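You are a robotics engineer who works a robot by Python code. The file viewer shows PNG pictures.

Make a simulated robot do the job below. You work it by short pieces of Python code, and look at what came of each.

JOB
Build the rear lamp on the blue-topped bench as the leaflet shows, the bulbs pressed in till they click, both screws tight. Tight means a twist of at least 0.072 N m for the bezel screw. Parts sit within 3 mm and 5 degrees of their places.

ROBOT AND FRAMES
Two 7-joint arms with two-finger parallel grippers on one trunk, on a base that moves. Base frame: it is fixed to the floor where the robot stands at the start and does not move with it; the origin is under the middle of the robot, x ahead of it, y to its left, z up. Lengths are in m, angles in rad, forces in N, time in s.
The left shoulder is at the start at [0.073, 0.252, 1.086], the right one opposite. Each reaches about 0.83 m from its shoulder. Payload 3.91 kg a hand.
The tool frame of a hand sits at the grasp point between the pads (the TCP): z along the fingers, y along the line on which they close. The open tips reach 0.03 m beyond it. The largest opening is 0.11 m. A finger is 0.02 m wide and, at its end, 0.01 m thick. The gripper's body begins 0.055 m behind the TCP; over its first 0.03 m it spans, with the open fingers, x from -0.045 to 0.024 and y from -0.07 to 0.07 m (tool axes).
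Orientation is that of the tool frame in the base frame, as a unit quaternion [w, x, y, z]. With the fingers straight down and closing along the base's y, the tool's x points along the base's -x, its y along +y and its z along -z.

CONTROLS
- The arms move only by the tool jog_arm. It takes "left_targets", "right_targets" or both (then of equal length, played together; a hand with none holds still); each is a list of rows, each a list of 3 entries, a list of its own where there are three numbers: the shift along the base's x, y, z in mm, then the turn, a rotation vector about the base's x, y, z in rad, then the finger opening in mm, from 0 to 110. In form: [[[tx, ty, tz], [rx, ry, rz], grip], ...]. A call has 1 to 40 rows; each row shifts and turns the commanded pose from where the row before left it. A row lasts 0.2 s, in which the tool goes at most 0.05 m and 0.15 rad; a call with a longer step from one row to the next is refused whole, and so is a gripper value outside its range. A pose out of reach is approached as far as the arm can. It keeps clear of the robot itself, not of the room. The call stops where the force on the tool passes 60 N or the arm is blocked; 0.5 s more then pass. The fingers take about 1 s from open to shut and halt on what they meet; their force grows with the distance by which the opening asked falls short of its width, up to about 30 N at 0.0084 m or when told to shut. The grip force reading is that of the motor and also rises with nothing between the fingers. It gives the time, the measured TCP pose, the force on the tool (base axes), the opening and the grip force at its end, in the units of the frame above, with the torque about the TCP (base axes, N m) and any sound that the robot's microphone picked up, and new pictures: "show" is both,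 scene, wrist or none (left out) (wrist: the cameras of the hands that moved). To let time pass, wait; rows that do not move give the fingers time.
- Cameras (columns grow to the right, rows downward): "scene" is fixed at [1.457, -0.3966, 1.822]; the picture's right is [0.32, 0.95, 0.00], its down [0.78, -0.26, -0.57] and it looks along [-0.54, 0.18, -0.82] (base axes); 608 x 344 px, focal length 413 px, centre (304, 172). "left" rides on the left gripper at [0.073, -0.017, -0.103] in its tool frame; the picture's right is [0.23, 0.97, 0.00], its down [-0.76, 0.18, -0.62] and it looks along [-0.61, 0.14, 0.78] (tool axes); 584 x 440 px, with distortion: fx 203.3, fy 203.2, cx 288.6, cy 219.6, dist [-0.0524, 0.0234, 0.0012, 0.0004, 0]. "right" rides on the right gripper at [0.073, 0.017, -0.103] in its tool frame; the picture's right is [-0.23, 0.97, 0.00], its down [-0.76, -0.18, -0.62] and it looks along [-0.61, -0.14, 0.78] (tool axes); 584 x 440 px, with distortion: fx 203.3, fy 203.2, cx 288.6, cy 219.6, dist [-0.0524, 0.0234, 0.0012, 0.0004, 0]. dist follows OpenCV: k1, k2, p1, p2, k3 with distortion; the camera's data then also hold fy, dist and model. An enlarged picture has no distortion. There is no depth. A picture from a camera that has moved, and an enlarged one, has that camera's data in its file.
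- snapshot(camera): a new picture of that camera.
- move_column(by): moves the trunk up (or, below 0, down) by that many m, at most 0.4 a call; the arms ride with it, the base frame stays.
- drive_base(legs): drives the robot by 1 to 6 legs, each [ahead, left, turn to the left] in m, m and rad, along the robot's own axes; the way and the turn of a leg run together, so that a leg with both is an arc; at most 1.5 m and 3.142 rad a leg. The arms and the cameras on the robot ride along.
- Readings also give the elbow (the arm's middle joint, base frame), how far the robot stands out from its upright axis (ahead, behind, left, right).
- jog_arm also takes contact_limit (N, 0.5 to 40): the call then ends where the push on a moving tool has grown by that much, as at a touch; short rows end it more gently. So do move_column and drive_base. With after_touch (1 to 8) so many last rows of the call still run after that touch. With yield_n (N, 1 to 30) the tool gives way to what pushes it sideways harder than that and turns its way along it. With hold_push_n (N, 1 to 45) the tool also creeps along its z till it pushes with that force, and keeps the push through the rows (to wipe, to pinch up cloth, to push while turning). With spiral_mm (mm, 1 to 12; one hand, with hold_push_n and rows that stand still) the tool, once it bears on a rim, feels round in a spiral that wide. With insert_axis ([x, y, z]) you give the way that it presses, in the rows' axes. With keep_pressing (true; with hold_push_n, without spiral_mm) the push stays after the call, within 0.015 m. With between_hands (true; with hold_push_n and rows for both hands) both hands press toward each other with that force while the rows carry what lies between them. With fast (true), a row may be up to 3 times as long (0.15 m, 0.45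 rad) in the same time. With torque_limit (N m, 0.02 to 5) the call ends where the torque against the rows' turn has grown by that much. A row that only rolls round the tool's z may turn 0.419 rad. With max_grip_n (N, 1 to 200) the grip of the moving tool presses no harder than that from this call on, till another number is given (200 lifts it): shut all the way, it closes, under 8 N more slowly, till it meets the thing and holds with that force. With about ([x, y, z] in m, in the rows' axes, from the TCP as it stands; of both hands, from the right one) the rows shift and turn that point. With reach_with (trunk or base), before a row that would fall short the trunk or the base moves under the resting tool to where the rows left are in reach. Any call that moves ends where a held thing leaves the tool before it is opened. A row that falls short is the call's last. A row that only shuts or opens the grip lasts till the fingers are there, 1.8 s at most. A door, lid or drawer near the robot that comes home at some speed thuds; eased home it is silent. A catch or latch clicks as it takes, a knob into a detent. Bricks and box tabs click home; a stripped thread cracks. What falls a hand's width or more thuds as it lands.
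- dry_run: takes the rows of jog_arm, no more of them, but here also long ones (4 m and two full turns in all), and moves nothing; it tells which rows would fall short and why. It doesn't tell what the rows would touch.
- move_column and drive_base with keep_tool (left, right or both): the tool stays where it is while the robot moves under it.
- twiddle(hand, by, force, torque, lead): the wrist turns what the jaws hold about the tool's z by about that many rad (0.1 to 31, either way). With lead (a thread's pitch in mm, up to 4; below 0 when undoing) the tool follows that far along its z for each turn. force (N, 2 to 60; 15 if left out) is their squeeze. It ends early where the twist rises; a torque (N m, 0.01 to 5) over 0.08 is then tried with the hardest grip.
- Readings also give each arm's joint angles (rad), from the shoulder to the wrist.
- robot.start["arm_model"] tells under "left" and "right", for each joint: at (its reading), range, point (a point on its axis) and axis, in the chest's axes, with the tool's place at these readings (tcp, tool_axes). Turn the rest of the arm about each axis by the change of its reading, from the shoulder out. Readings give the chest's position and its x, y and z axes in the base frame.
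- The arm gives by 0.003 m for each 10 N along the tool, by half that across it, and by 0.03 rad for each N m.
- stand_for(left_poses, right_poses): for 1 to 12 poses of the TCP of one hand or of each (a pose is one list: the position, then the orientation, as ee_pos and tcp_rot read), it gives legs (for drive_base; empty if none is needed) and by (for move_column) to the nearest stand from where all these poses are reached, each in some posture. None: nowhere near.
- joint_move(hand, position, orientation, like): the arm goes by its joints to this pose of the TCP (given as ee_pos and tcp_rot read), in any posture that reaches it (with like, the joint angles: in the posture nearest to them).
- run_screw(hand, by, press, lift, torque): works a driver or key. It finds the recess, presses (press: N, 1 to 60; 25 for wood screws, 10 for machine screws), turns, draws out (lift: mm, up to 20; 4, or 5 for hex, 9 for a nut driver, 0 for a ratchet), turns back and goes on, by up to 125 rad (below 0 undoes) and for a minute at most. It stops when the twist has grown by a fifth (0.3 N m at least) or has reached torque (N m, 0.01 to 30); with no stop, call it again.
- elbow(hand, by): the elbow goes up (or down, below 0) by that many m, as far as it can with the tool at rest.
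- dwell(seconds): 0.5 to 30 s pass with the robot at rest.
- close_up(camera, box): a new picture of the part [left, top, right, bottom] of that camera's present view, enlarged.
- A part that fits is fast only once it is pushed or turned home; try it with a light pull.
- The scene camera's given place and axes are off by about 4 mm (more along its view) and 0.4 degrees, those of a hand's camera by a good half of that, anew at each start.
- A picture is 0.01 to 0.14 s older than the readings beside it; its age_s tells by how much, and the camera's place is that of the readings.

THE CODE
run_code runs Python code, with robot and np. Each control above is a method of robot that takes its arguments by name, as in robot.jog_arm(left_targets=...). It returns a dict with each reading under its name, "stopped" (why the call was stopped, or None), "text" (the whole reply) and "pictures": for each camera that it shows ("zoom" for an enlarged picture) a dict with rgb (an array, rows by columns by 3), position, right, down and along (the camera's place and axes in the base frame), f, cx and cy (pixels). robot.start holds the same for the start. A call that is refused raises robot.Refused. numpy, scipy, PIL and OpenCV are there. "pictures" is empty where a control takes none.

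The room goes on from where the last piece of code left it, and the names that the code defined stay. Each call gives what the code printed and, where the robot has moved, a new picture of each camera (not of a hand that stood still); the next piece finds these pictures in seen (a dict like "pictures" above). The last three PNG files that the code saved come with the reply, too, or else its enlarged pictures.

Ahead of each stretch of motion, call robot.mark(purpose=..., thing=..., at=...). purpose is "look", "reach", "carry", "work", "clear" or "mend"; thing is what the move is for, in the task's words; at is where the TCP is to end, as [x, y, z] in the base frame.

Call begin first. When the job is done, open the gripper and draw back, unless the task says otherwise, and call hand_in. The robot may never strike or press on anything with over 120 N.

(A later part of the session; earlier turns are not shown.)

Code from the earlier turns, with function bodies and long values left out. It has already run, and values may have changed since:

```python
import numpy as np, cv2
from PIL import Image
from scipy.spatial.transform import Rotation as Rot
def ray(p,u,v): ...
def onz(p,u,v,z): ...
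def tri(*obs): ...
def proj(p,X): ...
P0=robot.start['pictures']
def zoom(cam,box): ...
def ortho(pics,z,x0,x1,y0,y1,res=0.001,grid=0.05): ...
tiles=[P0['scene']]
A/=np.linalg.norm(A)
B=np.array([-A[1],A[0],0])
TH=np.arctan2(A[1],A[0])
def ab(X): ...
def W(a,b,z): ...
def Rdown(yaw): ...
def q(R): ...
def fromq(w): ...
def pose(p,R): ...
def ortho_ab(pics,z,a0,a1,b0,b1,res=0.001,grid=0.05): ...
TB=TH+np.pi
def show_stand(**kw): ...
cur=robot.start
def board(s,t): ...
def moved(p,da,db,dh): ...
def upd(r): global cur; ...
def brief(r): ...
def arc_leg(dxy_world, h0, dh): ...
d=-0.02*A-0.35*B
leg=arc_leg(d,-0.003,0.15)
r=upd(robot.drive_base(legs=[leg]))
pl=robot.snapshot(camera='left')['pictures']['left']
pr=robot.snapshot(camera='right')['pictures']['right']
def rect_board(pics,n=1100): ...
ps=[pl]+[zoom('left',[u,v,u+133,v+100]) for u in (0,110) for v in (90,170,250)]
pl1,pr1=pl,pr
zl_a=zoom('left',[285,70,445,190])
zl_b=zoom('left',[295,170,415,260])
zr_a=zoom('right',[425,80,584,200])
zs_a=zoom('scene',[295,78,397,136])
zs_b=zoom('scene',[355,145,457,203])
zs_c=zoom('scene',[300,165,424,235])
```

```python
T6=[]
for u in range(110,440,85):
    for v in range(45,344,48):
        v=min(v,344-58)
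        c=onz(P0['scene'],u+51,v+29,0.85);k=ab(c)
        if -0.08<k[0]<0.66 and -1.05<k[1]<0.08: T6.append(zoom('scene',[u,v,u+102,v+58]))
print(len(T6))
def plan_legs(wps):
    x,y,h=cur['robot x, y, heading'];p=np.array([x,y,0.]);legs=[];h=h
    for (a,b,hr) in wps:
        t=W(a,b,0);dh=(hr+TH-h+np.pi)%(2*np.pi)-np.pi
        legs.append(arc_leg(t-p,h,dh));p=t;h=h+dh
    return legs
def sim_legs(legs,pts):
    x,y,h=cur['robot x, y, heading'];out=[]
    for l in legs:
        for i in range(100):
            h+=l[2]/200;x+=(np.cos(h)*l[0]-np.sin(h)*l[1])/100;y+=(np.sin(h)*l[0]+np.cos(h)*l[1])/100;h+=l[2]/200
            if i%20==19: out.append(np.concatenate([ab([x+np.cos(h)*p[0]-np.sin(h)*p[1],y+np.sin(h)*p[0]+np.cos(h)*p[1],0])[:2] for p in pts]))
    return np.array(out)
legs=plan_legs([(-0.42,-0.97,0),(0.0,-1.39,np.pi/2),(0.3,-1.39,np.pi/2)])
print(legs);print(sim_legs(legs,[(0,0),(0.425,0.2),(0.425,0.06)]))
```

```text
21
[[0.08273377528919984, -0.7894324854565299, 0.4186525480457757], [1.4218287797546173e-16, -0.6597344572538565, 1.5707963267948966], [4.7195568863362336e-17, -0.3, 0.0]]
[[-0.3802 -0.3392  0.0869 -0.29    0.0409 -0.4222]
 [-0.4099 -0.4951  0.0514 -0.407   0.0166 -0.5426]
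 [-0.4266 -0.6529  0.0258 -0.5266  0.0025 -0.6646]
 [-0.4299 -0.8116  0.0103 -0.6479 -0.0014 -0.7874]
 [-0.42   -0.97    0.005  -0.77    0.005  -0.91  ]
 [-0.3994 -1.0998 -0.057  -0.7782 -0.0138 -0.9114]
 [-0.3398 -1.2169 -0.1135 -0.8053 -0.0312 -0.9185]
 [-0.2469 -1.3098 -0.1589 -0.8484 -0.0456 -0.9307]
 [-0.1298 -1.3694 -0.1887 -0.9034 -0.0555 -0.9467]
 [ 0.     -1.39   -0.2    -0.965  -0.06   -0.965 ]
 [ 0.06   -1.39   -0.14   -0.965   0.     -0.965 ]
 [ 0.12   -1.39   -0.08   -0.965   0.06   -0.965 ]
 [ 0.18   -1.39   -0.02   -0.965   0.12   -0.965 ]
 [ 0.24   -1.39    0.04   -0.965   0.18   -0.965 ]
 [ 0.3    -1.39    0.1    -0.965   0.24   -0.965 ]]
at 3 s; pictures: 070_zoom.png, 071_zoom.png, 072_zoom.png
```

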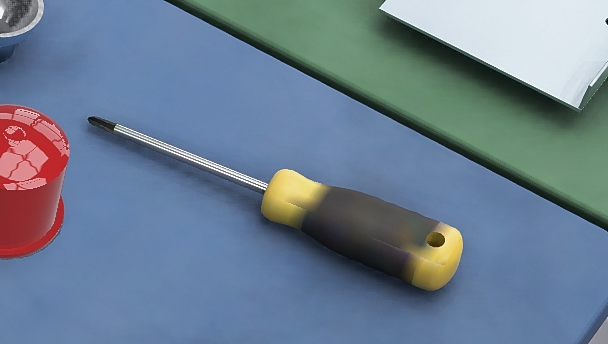

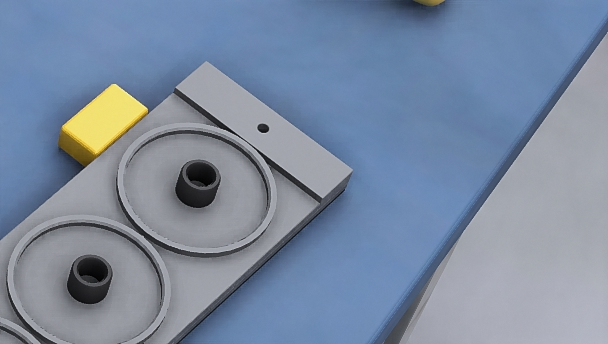

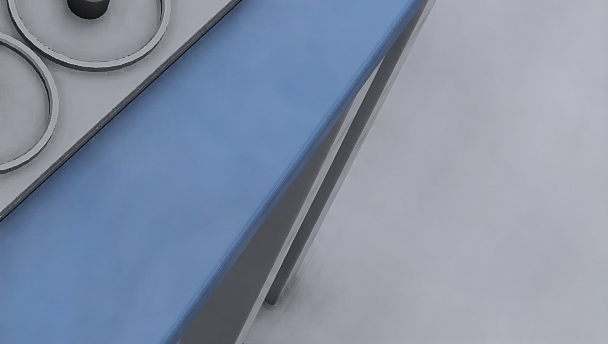

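```python
robot.mark(purpose='reach',thing='reflector (way round the bench)',at=[float(v) for v in W(0.43,-1.05,1.163)])
r=upd(robot.drive_base(legs=legs));brief(r)
pl2=robot.snapshot(camera='left')['pictures']['left'];pr2=robot.snapshot(camera='right')['pictures']['right']
o2=ortho_ab([pl2,pr2],0,-0.8,2.8,-2.8,1.0,res=0.005,grid=0.4);Image.fromarray(o2).save('f2.png')
```

```text
t 19.2 stopped None base [1.3504, -0.9692, 2.15] ab [ 0.2971 -1.3781] chest [1.32, -0.9184, 1.0963]
left pos [ 1.0157 -0.6922  1.1011] ab [ 0.1634 -0.9647  1.1011] rot [0.0, 0.88, -0.475, 0.0] F [0.6, -0.1, 0.6] w 0.1099 gf 0.1
right pos [ 1.2722 -0.608   1.1623] ab [ 0.425  -1.0313  1.1623] rot [0.0, 0.88, -0.476, 0.0] F [0.1, 0.4, -0.6] w 0.1101 gf 0.0
code7:8: RuntimeWarning: overflow encountered in cast
  uv=proj(p,Pt).astype(np.float32).reshape(X.shape+(2,))
at 19 s; pictures: scene, right, left, f2.png
```

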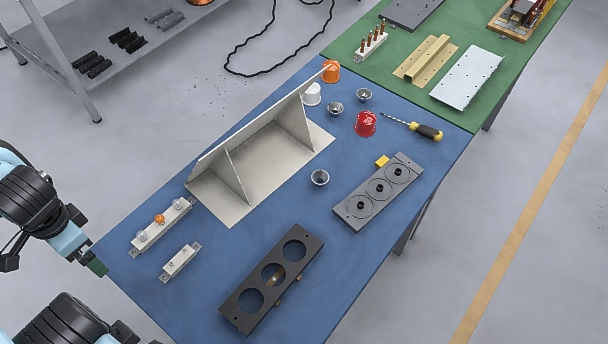

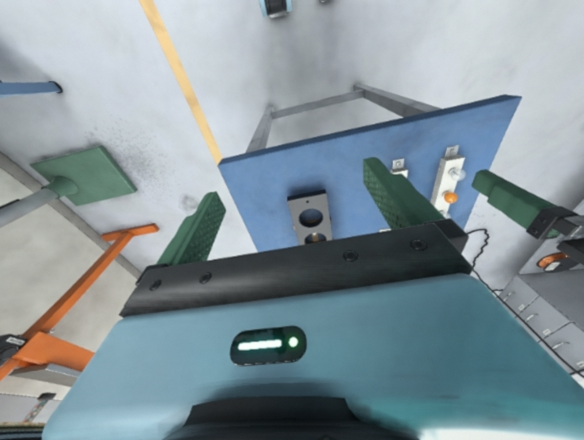

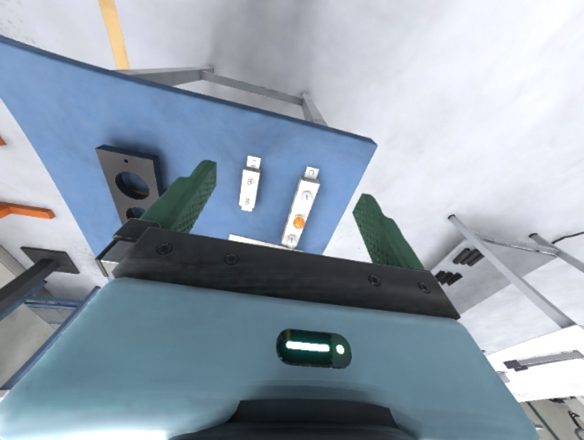

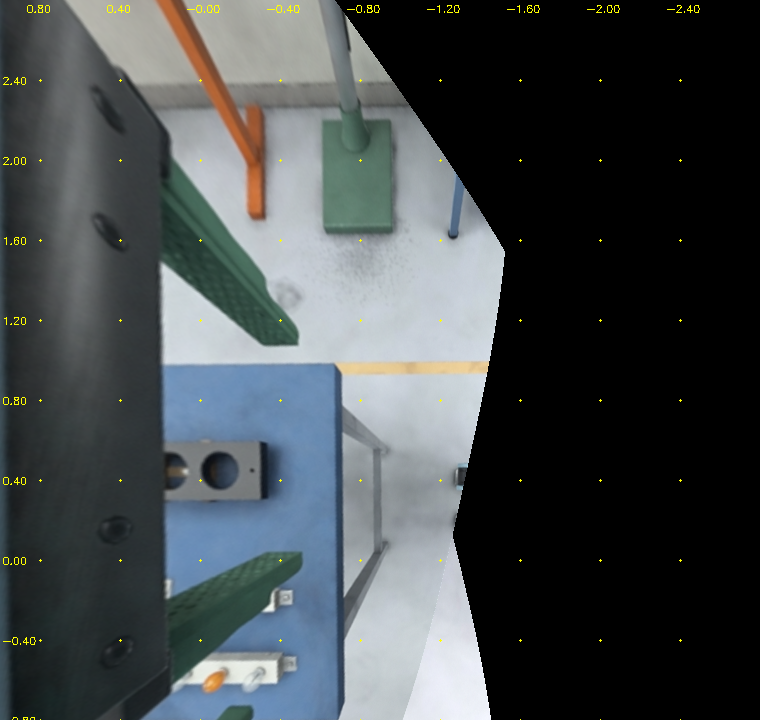

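```python
zl_c=zoom('left',[225,150,355,250]);zr_c=zoom('right',[385,140,495,223]);zl_d=zoom('left',[80,130,200,230])
```

```text
at 19 s; pictures: 077_zoom.png, 078_zoom.png, 079_zoom.png
```

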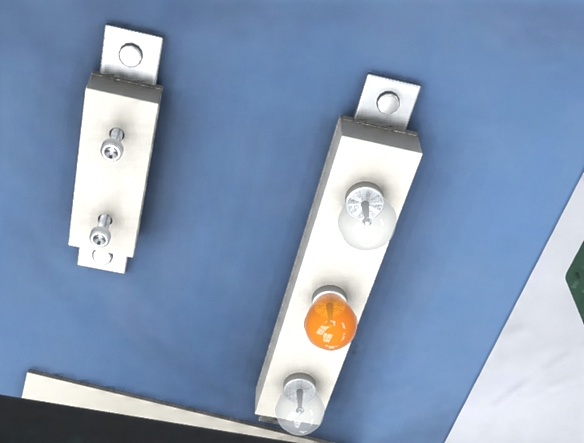

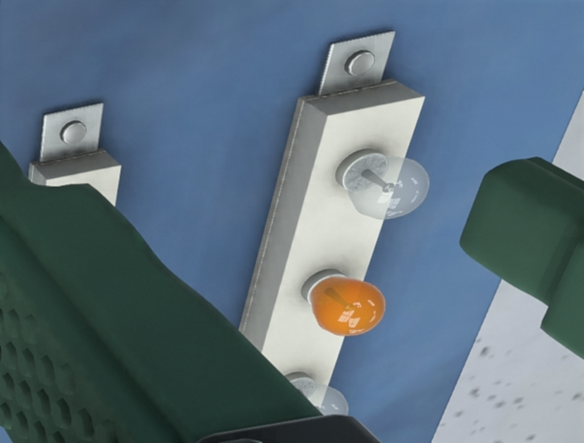

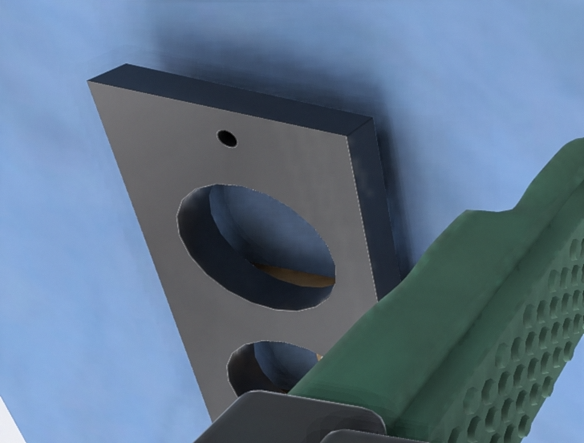

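```python
zs_d=zoom('scene',[112,192,214,250]);zs_e=zoom('scene',[130,232,232,290]);zs_f=zoom('scene',[235,245,337,303]);zr_d=zoom('right',[265,175,355,250])
Image.fromarray(np.vstack([zs_d['rgb'],zs_e['rgb']])).save('a.png');Image.fromarray(zs_f['rgb']).save('b.png');Image.fromarray(zr_d['rgb']).save('c.png')
```

```text
at 19 s; pictures: a.png, b.png, c.png
```

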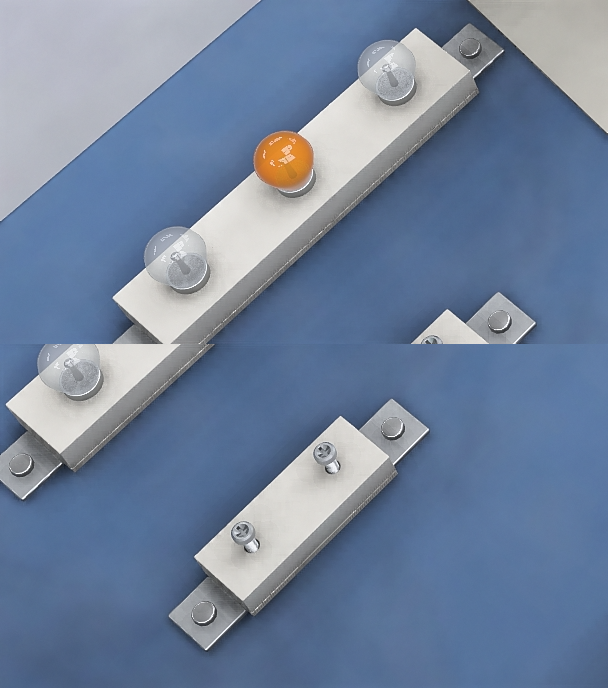

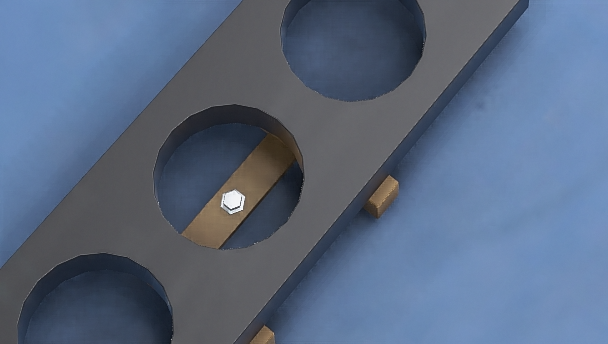

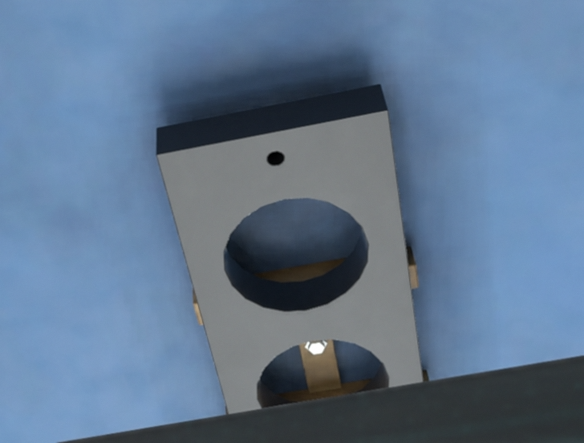

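```python
zs_g=zoom('scene',[200,282,302,340])
OBS={
'boltS':[(zl_c,130.5,54),(zr_c,73,131),(zs_e,203,269)],
'boltB':[(zl_c,388,102),(zr_c,361,62),(zs_e,20,119)],
'screwA':[(zl_c,112,152),(zs_e,242,187)],
'screwB':[(zl_c,99.5,238),(zs_e,325,108)],
'bulbA':[(zl_c,367,222),(zr_c,400,187),(zs_d,175,256)],
'bulbO':[(zl_c,330.5,324),(zr_c,355,307),(zs_d,283.5,160)],
'bulbC':[(zl_c,300,412),(zs_d,386,68)],
'bzhole':[(zl_d,227,138),(zr_d,275.5,158)],
'bzbolt':[(zr_d,316,347),(zs_f,233,201)],
'bzc1':[(zl_d,87,81),(zr_d,157,154)],
'bzc2':[(zl_d,347,136),(zr_d,387,110)],
'bzc1b':[(zl_d,127,63.5),(zr_d,157,127)],
'bzc2b':[(zl_d,373,117),(zr_d,381,85)],
'refl2':[(zl_b,137,112),(zr_a,191,304),(zs_a,242,176)],
'refl1':[(zr_a,433,236),(zs_a,412.5,93)],
'white':[(zl_a,144,268),(zr_a,217,148),(zs_a,99,46)],
'red':[(zl_b,194,348),(zs_a,430,222)],
'tip':[(zr_a,354,336),(zs_a,503,209)],
}
for k,v in OBS.items():
    X,e=tri(*v);print(k,ab(X),e)
# arm model
AM=robot.start['arm_model']
def fk(h,qv,full=False):
    m=AM[h];R=np.eye(3);t=np.zeros(3);pts=[];axs=[]
    for i in range(7):
        p=R@np.array(m['point'][i])+t;ax=R@np.array(m['axis'][i]);ax/=np.linalg.norm(ax)
        Ri=Rot.from_rotvec(ax*(qv[i]-m['at'][i])).as_matrix()
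        R=Ri@R;t=Ri@(t-p)+p;pts.append(p);axs.append(ax)
    P=R@np.array(m['tcp'])+t;Rt=R@np.array(m['tool_axes']).T
    return (P,Rt,np.array(pts),np.array(axs)) if full else (P,Rt)
Rc=np.array(cur['chest axes']).T
for h in ['left','right']:
    P,Rt=fk(h,cur[h+'_joint angles']);print(Rc@P+cur['chest position'],cur[h+'_ee_pos'],q(Rot.from_matrix(Rc@Rt)))
```

```text
boltS [ 0.2102 -0.8852  0.8574] [0.0034, 0.0039, 0.0032]
boltB [ 0.1025 -0.8913  0.8598] [0.003, 0.0047, 0.0038]
screwA [ 0.2085 -0.8563  0.8891] [0.0022, 0.0022]
screwB [ 0.2085 -0.8128  0.8882] [0.0016, 0.0016]
bulbA [ 0.1025 -0.8539  0.896 ] [0.0024, 0.0028, 0.002]
bulbO [ 0.1018 -0.7963  0.8941] [0.0021, 0.0032, 0.0021]
bulbC [ 0.1012 -0.7405  0.898 ] [0.0003, 0.0003]
bzhole [ 0.4196 -0.8435  0.878 ] [0.0007, 0.0007]
bzbolt [ 0.418  -0.7247  0.8595] [0.0002, 0.0002]
bzc1 [ 0.4641 -0.8552  0.8783] [0.0008, 0.0008]
bzc2 [ 0.375  -0.855   0.8769] [0.0007, 0.0007]
bzc1b [ 0.4642 -0.8549  0.8581] [0.0006, 0.0006]
bzc2b [ 0.3746 -0.8552  0.8582] [0.0005, 0.0005]
refl2 [ 0.213  -0.1963  0.882 ] [0.0044, 0.0012, 0.0038]
refl1 [ 0.2458 -0.0917  0.8807] [0.0011, 0.0011]
white [ 0.1129 -0.1895  0.9079] [0.0054, 0.0014, 0.0043]
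red [ 0.3179 -0.1844  0.9094] [0.0033, 0.0033]
tip [ 0.319  -0.1077  0.8539] [0.0016, 0.0016]
[ 1.0161 -0.6912  1.1011] [1.0157, -0.6922, 1.1011] [-9.477534304241739e-05, 0.8799593242450009, -0.47504781178077726, -0.0010748089183488727]
[ 1.2719 -0.6081  1.163 ] [1.2722, -0.608, 1.1623] [0.0007855018913021824, 0.8793501982613992, -0.4761748987103955, -0.0002786441481437729]
at 19 s; pictures: 084_zoom.png
```

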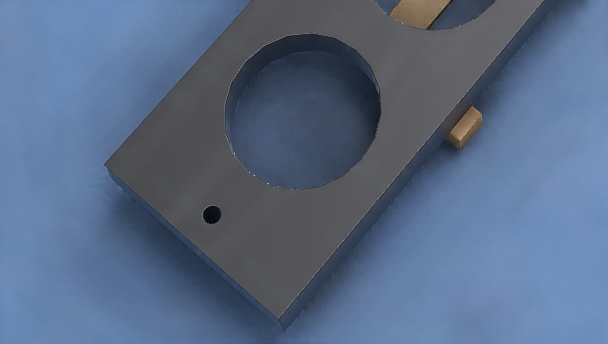

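```python
from scipy.optimize import least_squares
def tag(cam,*ps):
    for p in ps: p['cam']=cam
tag('scene',P0['scene'],zs_a,zs_b,zs_c,zs_d,zs_e,zs_f,zs_g,*T6,*tiles)
tag('left',P0['left'],pl1,pl2,zl_a,zl_b,zl_c,zl_d);tag('right',P0['right'],pr1,pr2,zr_a,zr_c,zr_d)
def zoom(cam,box):
    p=robot.close_up(camera=cam,box=[int(b) for b in box])['pictures']['zoom'];p['cam']=cam;return p
def snap(cam):
    p=robot.snapshot(camera=cam)['pictures'][cam];p['cam']=cam;return p
CAL={'scene':np.zeros(6),'left':np.zeros(6),'right':np.zeros(6)}
def cor(p,cal=None):
    c=(cal or CAL)[p['cam']];M=np.stack([p['right'],p['down'],p['along']],1)
    U,_,Vt=np.linalg.svd(M);M=U@Vt
    n=dict(p);n['position']=np.array(p['position'])+M@c[:3];M2=M@Rot.from_rotvec(c[3:]).as_matrix()
    n['right'],n['down'],n['along']=M2.T;return n
OBS['bzhole'].append((zs_g,211.5,214.5));OBS['bzc1'].append((zs_g,280,320));OBS['bzc2'].append((zs_g,104,164))
def BA(OBS,verbose=True):
    names=list(OBS);X0=np.array([tri(*[(cor(p),u,v) for p,u,v in OBS[k]])[0] for k in names])
    sig=np.array([.004,.004,.006,.007,.007,.007]+[.0023]*3+[.004]*3+[.0023]*3+[.004]*3)
    def res(x):
        cal={'scene':x[:6],'left':x[6:12],'right':x[12:18]};X=x[18:].reshape(-1,3);out=list(x[:18]/sig);cache={}
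        for i,k in enumerate(names):
            for ob in OBS[k]:
                p,u,v=ob[:3]
                if id(p) not in cache: cache[id(p)]=cor(p,cal)
                pc=cache[id(p)];dist=np.linalg.norm(X[i]-pc['position'])
                s=np.hypot(1.0,0.0004*p['f']/dist)
                out+=list((proj(pc,X[i])[0]-[u,v])/s)
        return np.array(out)
    x0=np.concatenate([CAL['scene'],CAL['left'],CAL['right'],X0.ravel()])
    s=least_squares(res,x0,loss='soft_l1',f_scale=1.5,x_scale=0.003)
    CAL.update({'scene':s.x[:6],'left':s.x[6:12],'right':s.x[12:18]})
    cov=np.linalg.inv(s.jac.T@s.jac);sd=np.sqrt(np.diag(cov))
    PT={k:s.x[18+3*i:21+3*i] for i,k in enumerate(names)}
    if verbose:
        for j,c in enumerate(CAL): print(c,CAL[c]*1000,'sd',sd[6*j:6*j+6]*1000)
        for i,k in enumerate(names): print(k,ab(PT[k]),'sd',np.round(sd[18+3*i:21+3*i]*1000,1),'res',[np.round(proj(cor(p),PT[k])[0]-[u,v],1).tolist() for p,u,v in OBS[k]])
    return PT
PT=BA(OBS)
```

```text
scene [ 0.4638  0.0188  5.0233 -0.7798  4.9408 -1.1818] sd [3.4273 3.455  3.3038 3.0011 2.8011 2.7491]
left [-2.5518 -2.4048 -0.8981  0.9882  0.2159 -0.053 ] sd [1.8988 2.0641 1.6971 3.7068 3.2688 2.8594]
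right [-0.2094  0.5418 -1.0048  2.3171 -3.0837  4.3141] sd [1.5409 1.9541 1.8406 3.6176 2.7885 2.9655]
boltS [ 0.2117 -0.8822  0.8515] sd [1.4 1.4 3.3] res [[-0.4, -0.2], [1.4, -0.1], [1.1, 0.4]]
boltB [ 0.1024 -0.8875  0.8522] sd [1.9 1.7 3.6] res [[-0.2, 0.2], [1.7, -0.3], [2.4, 1.2]]
screwA [ 0.2112 -0.8519  0.8802] sd [1.4 1.4 3.2] res [[-0.2, -0.5], [0.0, -0.5]]
screwB [ 0.2112 -0.808   0.8797] sd [1.5 1.3 3.3] res [[0.0, 0.0], [0.0, 0.0]]
bulbA [ 0.1026 -0.8503  0.89  ] sd [2.  1.6 3.5] res [[0.6, 0.4], [-2.3, 0.4], [-3.3, -0.5]]
bulbO [ 0.102  -0.7918  0.8877] sd [2.  1.4 3.4] res [[0.4, 0.2], [-0.8, 0.2], [-0.9, -0.2]]
bulbC [ 0.1018 -0.7339  0.8881] sd [2.1 1.3 3.5] res [[-0.3, -0.3], [-0.1, -0.4]]
bzhole [ 0.4207 -0.8465  0.8802] sd [1.2 1.2 3.1] res [[0.0, 0.2], [0.0, -0.0], [-0.1, 0.3]]
bzbolt [ 0.4202 -0.7187  0.8521] sd [1.3 1.1 3.6] res [[0.4, 0.1], [0.2, 0.3]]
bzc1 [ 0.4657 -0.8576  0.8793] sd [1.3 1.2 3.1] res [[0.4, -0.5], [-1.6, 0.6], [-0.6, -0.8]]
bzc2 [ 0.3761 -0.8584  0.8799] sd [1.2 1.2 3. ] res [[-0.3, -0.1], [0.6, -0.3], [0.4, 0.0]]
bzc1b [ 0.4651 -0.858   0.8602] sd [1.3 1.6 3.4] res [[0.1, -0.2], [0.0, 0.3]]
bzc2b [ 0.3759 -0.8584  0.861 ] sd [1.3 1.4 3.3] res [[-0.2, 0.7], [-0.1, -0.8]]
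refl2 [ 0.2158 -0.1952  0.8782] sd [1.5 1.7 3.2] res [[-0.0, 0.2], [0.0, -0.1], [-0.1, 0.1]]
refl1 [ 0.2508 -0.089   0.8781] sd [1.7 2.2 3.4] res [[0.0, 0.0], [-0.1, 0.1]]
white [ 0.1151 -0.1879  0.9037] sd [1.7 1.7 3.2] res [[-0.7, -0.5], [0.2, 0.1], [0.7, -0.1]]
red [ 0.3209 -0.183   0.9052] sd [1.5 1.9 3. ] res [[0.4, 0.2], [-0.4, 0.3]]
tip [ 0.324  -0.1057  0.8518] sd [1.7 2.2 3.5] res [[-0.1, -0.0], [0.1, -0.1]]
at 19 s; pictures: none, as the robot has not moved
```

```python
def onzc(p,u,v,z): return onz(cor(p),u,v,z)
for n,(p,u,v,z) in dict(s1=(zs_b,259,151,0.876),s2=(zs_b,150,246,0.876),s3=(zs_c,298,190,0.876),h1=(zs_b,322,104,0.866),h2=(zs_c,233,255,0.866),r3=(zs_c,100,59,0.878)).items(): print(n,ab(onzc(p,u,v,z)))
print('edge',ab(onzc(P0['scene'],474,136,0.848)),ab(onzc(P0['scene'],323,343,0.848)))
CH=np.array([[0.8595,0,-0.5112],[0,1,0],[0.5112,0,0.8595]]).T
def ik(h,P,R,stand,q0=None,dz=0):
    a,b,hr=stand;Rb=Rot.from_rotvec([0,0,TH+hr]).as_matrix();o=W(a,b,0)+Rb@np.array([0.059,0,1.096+dz]);Rc=Rb@CH
    Pt=Rc.T@(P-o);Rt=Rc.T@R.as_matrix();m=AM[h];lo,hi=np.array(m['range']).T
    q0=np.array(m['at']) if q0 is None else q0
    def f(qv):
        p,r=fk(h,qv);return np.concatenate([(p-Pt)*100,Rot.from_matrix(r@Rt.T).as_rotvec()*20,(qv-q0)*0.02])
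    s=least_squares(f,np.clip(q0,lo+0.06,hi-0.06),bounds=(lo+0.05,hi-0.05),max_nfev=60)
    p,r,pts,_=fk(h,s.x,True)
    return s.x,np.linalg.norm(p-Pt),ab(Rc@pts[3]+o)
tests=[('left',(0.102,-0.734,0.895)),('left',(0.102,-0.85,0.895)),('left',(0.49,-0.27,0.90)),('left',(0.49,-0.27,0.96)),('right',(0.10,-0.062,0.885)),('right',(0.115,-0.188,0.885)),('right',(0.33,-0.43,0.88)),('right',(0.47,-0.43,0.90)),('right',(0.47,-0.48,1.06)),('right',(0.49,-0.21,1.06))]
for st in [(0.77,-0.48,np.pi),(0.77,-0.52,np.pi)]:
    print(st)
    for h,p in tests:
        x,e,el=ik(h,W(*p),Rdown(TB),st);print(h,p,np.round(x,2),round(e,4),el)
```

```text
s1 [ 0.4908 -0.274   0.876 ]
s2 [ 0.4799 -0.3506  0.876 ]
s3 [ 0.4698 -0.4277  0.876 ]
h1 [ 0.4977 -0.2242  0.866 ]
h2 [ 0.4631 -0.4768  0.866 ]
r3 [ 0.3365 -0.4287  0.878 ]
edge [0.5961 0.0002 0.848 ] [ 0.5998 -0.7596  0.848 ]
(0.77, -0.48, 3.141592653589793)
left (0.102, -0.734, 0.895) [ 2.13  0.48 -1.63  0.99  1.61 -1.54  0.51] 0.0 [ 0.3844 -0.8581  1.0917]
left (0.102, -0.85, 0.895) [ 2.12  0.62 -1.6   0.89  1.6  -1.56  0.27] 0.0 [ 0.4061 -0.9019  1.0885]
left (0.49, -0.27, 0.9) [ 2.13 -0.35 -1.57  1.62  1.58 -1.5   1.97] 0.0134 [ 0.3917 -0.5893  1.0914]
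left (0.49, -0.27, 0.96) [ 2.41 -0.35 -1.57  1.59  1.85 -1.41  1.93] 0.012 [ 0.4052 -0.5893  1.1751]
right (0.1, -0.062, 0.885) [ 2.1   0.67 -1.59  0.84 -1.57  1.53 -2.95] 0.0043 [ 0.4146 -0.0445  1.0826]
right (0.115, -0.188, 0.885) [ 2.1   0.59 -1.59  1.08 -1.57  1.55 -2.65] 0.0 [ 0.3998 -0.0693  1.0825]
right (0.33, -0.43, 0.88) [ 2.11  0.4  -1.62  1.92 -1.59  1.53 -1.62] 0.0 [ 0.3759 -0.1251  1.0845]
right (0.47, -0.43, 0.9) [ 2.12  0.37 -1.56  2.36 -1.56  1.57 -1.15] 0.0 [ 0.3723 -0.1372  1.0895]
right (0.47, -0.48, 1.06) [ 2.5   0.22 -1.36  2.09 -1.09  1.63 -1.22] 0.0 [ 0.3903 -0.1835  1.2182]
right (0.49, -0.21, 1.06) [ 2.22  1.14 -0.95  2.46 -0.92  1.96 -1.67] 0.0054 [0.5362 0.0644 1.1213]
(0.77, -0.52, 3.141592653589793)
left (0.102, -0.734, 0.895) [ 2.13  0.4  -1.62  0.98  1.61 -1.55  0.57] 0.0 [ 0.3761 -0.8755  1.0908]
left (0.102, -0.85, 0.895) [ 2.12  0.58 -1.6   0.95  1.59 -1.56  0.36] 0.0 [ 0.3998 -0.9307  1.0885]
left (0.49, -0.27, 0.9) [ 2.12 -0.35 -1.57  1.58  1.56 -1.41  1.94] 0.0338 [ 0.3917 -0.6293  1.0884]
left (0.49, -0.27, 0.96) [ 2.39 -0.35 -1.57  1.56  1.83 -1.32  1.9 ] 0.0328 [ 0.404  -0.6293  1.1711]
right (0.1, -0.062, 0.885) [ 2.12  0.74 -1.64  0.87 -1.57  1.49 -2.95] 0.0121 [ 0.427  -0.0669  1.0861]
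right (0.115, -0.188, 0.885) [ 2.09  0.64 -1.58  1.05 -1.57  1.55 -2.73] 0.0 [ 0.4088 -0.0936  1.0819]
right (0.33, -0.43, 0.88) [ 2.1   0.52 -1.61  1.99 -1.6   1.54 -1.67] 0.0 [ 0.3907 -0.1276  1.0817]
right (0.47, -0.43, 0.9) [ 2.1   0.51 -1.55  2.44 -1.56  1.59 -1.21] 0.0 [ 0.3885 -0.1323  1.0844]
right (0.47, -0.48, 1.06) [ 2.47  0.34 -1.32  2.18 -1.07  1.66 -1.24] 0.0 [ 0.3946 -0.1836  1.2081]
right (0.49, -0.21, 1.06) [ 2.28  1.33 -1.03  2.46 -0.95  1.96 -1.87] 0.0016 [0.5935 0.0489 1.1193]
at 19 s; pictures: none, as the robot has not moved
```

```python
def RT(psi,tilt=0):
    # psi: yaw (deg) from fingers-down with the camera towards the robot; tilt>0 raises the camera side (wrist leans to tool -x)
    return Rdown(TB+np.radians(psi))*Rot.from_rotvec([0,np.radians(tilt),0])
print('z axis for psi -90, tilt 20',RT(-90,20).apply([0,0,1])@np.array([A,B,[0,0,1]]).T,'x',RT(-90,20).apply([1,0,0])@np.array([A,B,[0,0,1]]).T)
tests=[('left',(0.102,-0.734,0.912),-90,-15),('left',(0.102,-0.85,0.912),-90,0),('left',(0.102,-0.792,0.912),-90,0),('left',(0.49,-0.274,0.92),-90,0),('left',(0.49,-0.274,0.97),-90,0),('left',(0.498,-0.224,0.94),-90,0),('left',(0.42,-0.72,0.9),-90,0),('left',(0.48,-0.35,0.95),-82,0),
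('right',(0.10,-0.062,0.895),-90,15),('right',(0.115,-0.188,0.895),-90,15),('right',(0.336,-0.43,0.9),-90,0),('right',(0.47,-0.43,0.90),-90,15),('right',(0.49,-0.274,0.90),-90,15),('right',(0.49,-0.274,0.98),-90,15),('right',(0.49,-0.274,0.90),-90,0),('right',(0.46,-0.08,0.88),0,0),('left',(0.463,-0.477,1.07),0,0),('left',(0.498,-0.224,1.07),0,0)]
for st in [(0.78,-0.42,np.pi),(0.79,-0.40,np.pi)]:
    print(st)
    for h,p,ps,ti in tests:
        x,e,el=ik(h,W(*p),RT(ps,ti),st);print(h,p,ps,ti,np.round(x,2),round(e,4),np.round(el,2))
```

```text
z axis for psi -90, tilt 20 [-0.     -0.342  -0.9397] x [-0.     -0.9397  0.342 ]
(0.78, -0.42, 3.141592653589793)
left (0.102, -0.734, 0.912) -90 -15 [ 2.09  0.57 -1.47  0.81  1.75 -1.56 -1.33] 0.0 [ 0.41 -0.83  1.08]
left (0.102, -0.85, 0.912) -90 0 [ 2.16  0.58 -1.66  0.62  1.64 -1.57 -1.54] 0.0 [ 0.41 -0.83  1.1 ]
left (0.102, -0.792, 0.912) -90 0 [ 2.15  0.57 -1.61  0.79  1.61 -1.58 -1.36] 0.0 [ 0.41 -0.83  1.1 ]
left (0.49, -0.274, 0.92) -90 0 [ 2.22 -0.23 -1.57  1.77  1.67 -1.52  0.43] 0.0 [ 0.39 -0.57  1.12]
left (0.49, -0.274, 0.97) -90 0 [ 2.29 -0.23 -1.47  1.74  1.76 -1.6   0.42] 0.0 [ 0.39 -0.57  1.15]
left (0.498, -0.224, 0.94) -90 0 [ 2.32 -0.35 -1.57  1.61  1.76 -1.47  0.38] 0.0054 [ 0.41 -0.53  1.15]
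left (0.42, -0.72, 0.9) -90 0 [ 2.17  1.29 -1.63  2.4   1.59 -1.56 -0.45] 0.0 [ 0.58 -0.98  1.09]
left (0.48, -0.35, 0.95) -82 0 [ 2.24 -0.01 -1.49  2.    1.72 -1.58  0.59] 0.0 [ 0.37 -0.64  1.13]
right (0.1, -0.062, 0.895) -90 15 [ 2.08  0.58 -1.51  0.68 -1.36  1.55 -1.47] 0.0 [ 0.41 -0.01  1.08]
right (0.115, -0.188, 0.895) -90 15 [ 2.06  0.53 -1.49  1.01 -1.4   1.47 -1.11] 0.0 [ 0.4  -0.03  1.07]
right (0.336, -0.43, 0.9) -90 0 [ 2.18  0.22 -1.64  1.77 -1.51  1.51 -0.02] 0.0 [ 0.37 -0.12  1.11]
right (0.47, -0.43, 0.9) -90 15 [ 2.05  0.34 -1.53  2.3  -1.7   1.38  0.4 ] 0.0 [ 0.38 -0.09  1.07]
right (0.49, -0.274, 0.9) -90 15 [ 1.35  0.64 -0.77  2.46 -1.62  1.96 -0.  ] 0.026 [0.49 0.01 0.91]
right (0.49, -0.274, 0.98) -90 15 [ 1.66  0.62 -0.73  2.46 -1.31  1.96  0.19] 0.0199 [0.44 0.01 0.98]
right (0.49, -0.274, 0.9) -90 0 [ 1.7   0.61 -1.15  2.46 -1.57  1.96  0.23] 0.0169 [ 0.43 -0.    0.98]
right (0.46, -0.08, 0.88) 0 0 [ 0.83  1.29 -0.24  2.46 -1.67  1.82 -2.18] 0.0058 [0.65 0.15 1.  ]
left (0.463, -0.477, 1.07) 0 0 [ 2.53  0.42 -1.37  2.16  2.1  -1.65  1.8 ] 0.0 [ 0.42 -0.78  1.22]
left (0.498, -0.224, 1.07) 0 0 [ 2.69 -0.35 -1.48  1.43  2.13 -1.53  1.8 ] 0.0 [ 0.45 -0.53  1.26]
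(0.79, -0.4, 3.141592653589793)
left (0.102, -0.734, 0.912) -90 -15 [ 2.1   0.52 -1.49  0.65  1.76 -1.58 -1.44] 0.0 [ 0.41 -0.79  1.09]
left (0.102, -0.85, 0.912) -90 0 [ 2.12  0.4  -1.4   0.19  1.4  -1.61 -1.79] 0.0003 [ 0.4  -0.76  1.09]
left (0.102, -0.792, 0.912) -90 0 [ 2.15  0.52 -1.62  0.62  1.62 -1.58 -1.47] 0.0 [ 0.41 -0.79  1.1 ]
left (0.49, -0.274, 0.92) -90 0 [ 2.21 -0.17 -1.57  1.82  1.67 -1.53  0.42] 0.0 [ 0.39 -0.57  1.12]
left (0.49, -0.274, 0.97) -90 0 [ 2.31 -0.16 -1.49  1.8   1.78 -1.57  0.4 ] 0.0 [ 0.4  -0.57  1.15]
left (0.498, -0.224, 0.94) -90 0 [ 2.26 -0.32 -1.54  1.64  1.71 -1.55  0.38] 0.0 [ 0.41 -0.52  1.13]
left (0.42, -0.72, 0.9) -90 0 [ 2.18  1.33 -1.63  2.35  1.59 -1.56 -0.54] 0.0 [ 0.6  -0.97  1.09]
left (0.48, -0.35, 0.95) -82 0 [ 2.25  0.06 -1.51  2.04  1.73 -1.57  0.55] 0.0 [ 0.38 -0.64  1.14]
right (0.1, -0.062, 0.895) -90 15 [ 2.08  0.51 -1.5   0.61 -1.37  1.55 -1.47] 0.0 [ 0.41 -0.01  1.08]
right (0.115, -0.188, 0.895) -90 15 [ 2.06  0.46 -1.5   0.93 -1.4   1.47 -1.11] 0.0 [ 0.4  -0.03  1.07]
right (0.336, -0.43, 0.9) -90 0 [ 2.19  0.16 -1.65  1.68 -1.5   1.49 -0.05] 0.0 [ 0.38 -0.13  1.11]
right (0.47, -0.43, 0.9) -90 15 [ 2.05  0.28 -1.53  2.23 -1.69  1.38  0.38] 0.0 [ 0.39 -0.08  1.07]
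right (0.49, -0.274, 0.9) -90 15 [ 1.4   0.6  -0.84  2.46 -1.67  1.93  0.05] 0.0179 [0.48 0.02 0.91]
right (0.49, -0.274, 0.98) -90 15 [ 1.92  0.72 -1.04  2.46 -1.32  1.69  0.17] 0.0117 [0.45 0.05 1.05]
right (0.49, -0.274, 0.9) -90 0 [ 1.7   0.56 -1.16  2.46 -1.62  1.96  0.26] 0.0072 [0.44 0.   0.98]
right (0.46, -0.08, 0.88) 0 0 [ 1.05  1.24 -0.47  2.46 -1.68  1.84 -2.1 ] 0.0039 [0.63 0.16 0.99]
left (0.463, -0.477, 1.07) 0 0 [ 2.52  0.48 -1.37  2.17  2.09 -1.67  1.75] 0.0 [ 0.43 -0.78  1.21]
left (0.498, -0.224, 1.07) 0 0 [ 2.59 -0.3  -1.41  1.5   2.03 -1.61  1.84] 0.0 [ 0.44 -0.53  1.23]
at 19 s; pictures: none, as the robot has not moved
```

```python
legs=plan_legs([(0.94,-0.98,np.pi),(0.785,-0.45,np.pi)]);print(legs);print(sim_legs(legs,[(0,0),(0.425,0.2),(0.425,0.06)]))
robot.mark(purpose='reach',thing='reflector (stand at the housing)',at=[float(v) for v in W(0.44,-0.32,1.163)])
r=upd(robot.drive_base(legs=legs));brief(r);print(r['text'][-600:])
pl3=snap('left');pr3=snap('right')
```

```text
[[-0.19710717777328074, -0.8149724761038006, 1.558245201635569], [0.155, -0.53, 0.0]]
[[ 0.4637 -1.3896  0.1387 -1.0504  0.2714 -1.0058]
 [ 0.6258 -1.3494  0.2125 -1.1263  0.3252 -1.0431]
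 [ 0.7678 -1.2615  0.306  -1.1758  0.3877 -1.0621]
 [ 0.876  -1.1343  0.4102 -1.1943  0.4531 -1.0611]
 [ 0.94   -0.98    0.515  -1.18    0.515  -1.04  ]
 [ 0.909  -0.874   0.484  -1.074   0.484  -0.934 ]
 [ 0.878  -0.768   0.453  -0.968   0.453  -0.828 ]
 [ 0.847  -0.662   0.422  -0.862   0.422  -0.722 ]
 [ 0.816  -0.556   0.391  -0.756   0.391  -0.616 ]
 [ 0.785  -0.45    0.36   -0.65    0.36   -0.51  ]]
t 31.8 stopped None base [1.2589, 0.073, -2.569] ab [ 0.7793 -0.4496] chest [1.2119, 0.0428, 1.0972]
left pos [ 0.9826 -0.2596  1.1006] ab [ 0.3677 -0.5819  1.1006] rot [-0.001, 0.959, 0.284, 0.0] F [-0.6, 0.1, 0.0] w 0.1099 gf 0.0
right pos [ 0.9009 -0.0024  1.1625] ab [ 0.4368 -0.3211  1.1625] rot [-0.001, 0.959, 0.284, 0.001] F [0.2, 0.0, -0.2] w 0.1101 gf 0.0
right_ee_pos: [0.9009, -0.0024, 1.1625]
right_tcp_rot: [-0.001, 0.959, 0.284, 0.001]
right_wrist_force: [0.2, 0.0, -0.2]
right_torque: [-0.01, 0.0, 0.03]
right_gripper_width: 0.1101
right_grip_force: 0.0
right_joint angles: [2.571, 0.579, -1.194, 1.995, -0.915, 1.932, -1.525]
right_elbow: [0.7612, 0.2399, 1.2241]
trunk travel left (down, up): [-0.35, 0.164]
robot x, y, heading: [1.2589, 0.073, -2.569]
stands out: [0.458, 0.306, 0.483, 0.483]
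chest position: [1.2119, 0.0428, 1.0972]
chest axes: [[-0.7218, -0.4665, -0.5112], [0.5427, -0.8399, 0.0002], [-0.4295, -0.2773, 0.8595]]
cut short: leg 1
at 32 s; pictures: scene, right, left
```

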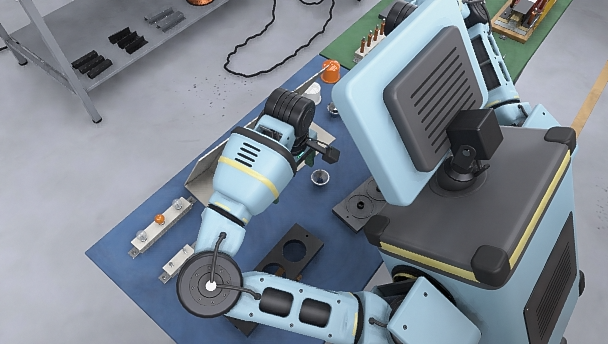

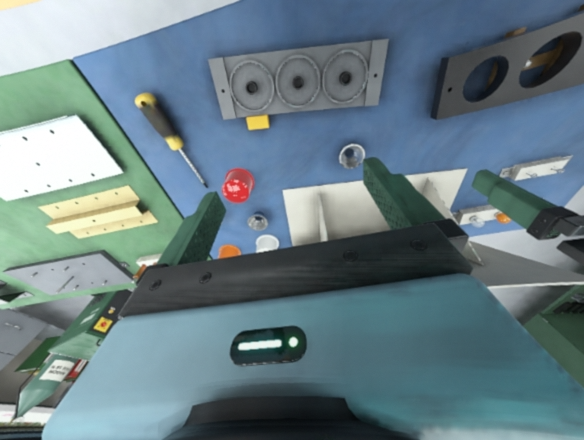

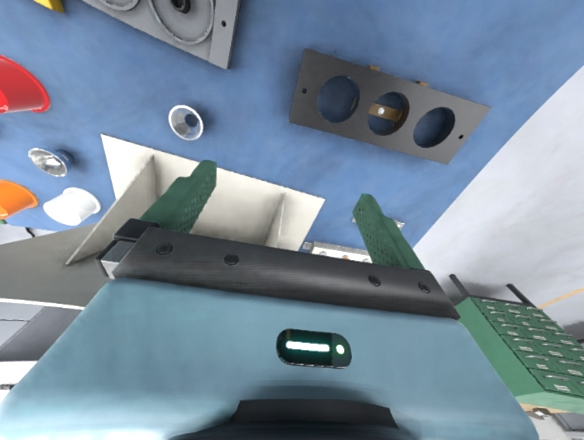

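```python
zr_e=zoom('right',[200,45,310,135]);zr_f=zoom('right',[295,30,405,120]);zl_e=zoom('left',[130,0,250,90])
zr_g=zoom('right',[320,120,390,185]);zl_f=zoom('left',[150,90,220,150]);zl_g=zoom('left',[285,40,405,140]);zl_h=zoom('left',[385,80,495,170]);zr_h=zoom('right',[425,30,545,130]);zr_i=zoom('right',[115,85,265,210]);zr_j=zoom('right',[205,160,315,260]);zl_i=zoom('left',[0,130,120,235])
def sheet(ps,name,cols=2):
    H=max(p['rgb'].shape[0] for p in ps);Wd=max(p['rgb'].shape[1] for p in ps)
    H=450 if H<=450 else H;Wd=600 if Wd<=600 else Wd
    rows=(len(ps)+cols-1)//cols;o=np.zeros((rows*H,cols*Wd,3),np.uint8)
    for i,p in enumerate(ps):
        im=p['rgb'];o[i//cols*H:i//cols*H+im.shape[0],i%cols*Wd:i%cols*Wd+im.shape[1]]=im
    Image.fromarray(o).save(name)
sheet([zr_e,zr_f,zl_e,zr_g],'a.png');sheet([zl_f,zl_g,zl_h,zr_h],'b.png');sheet([zr_i,zr_j,zl_i],'c.png')
```

```text
at 32 s; pictures: a.png, b.png, c.png
```

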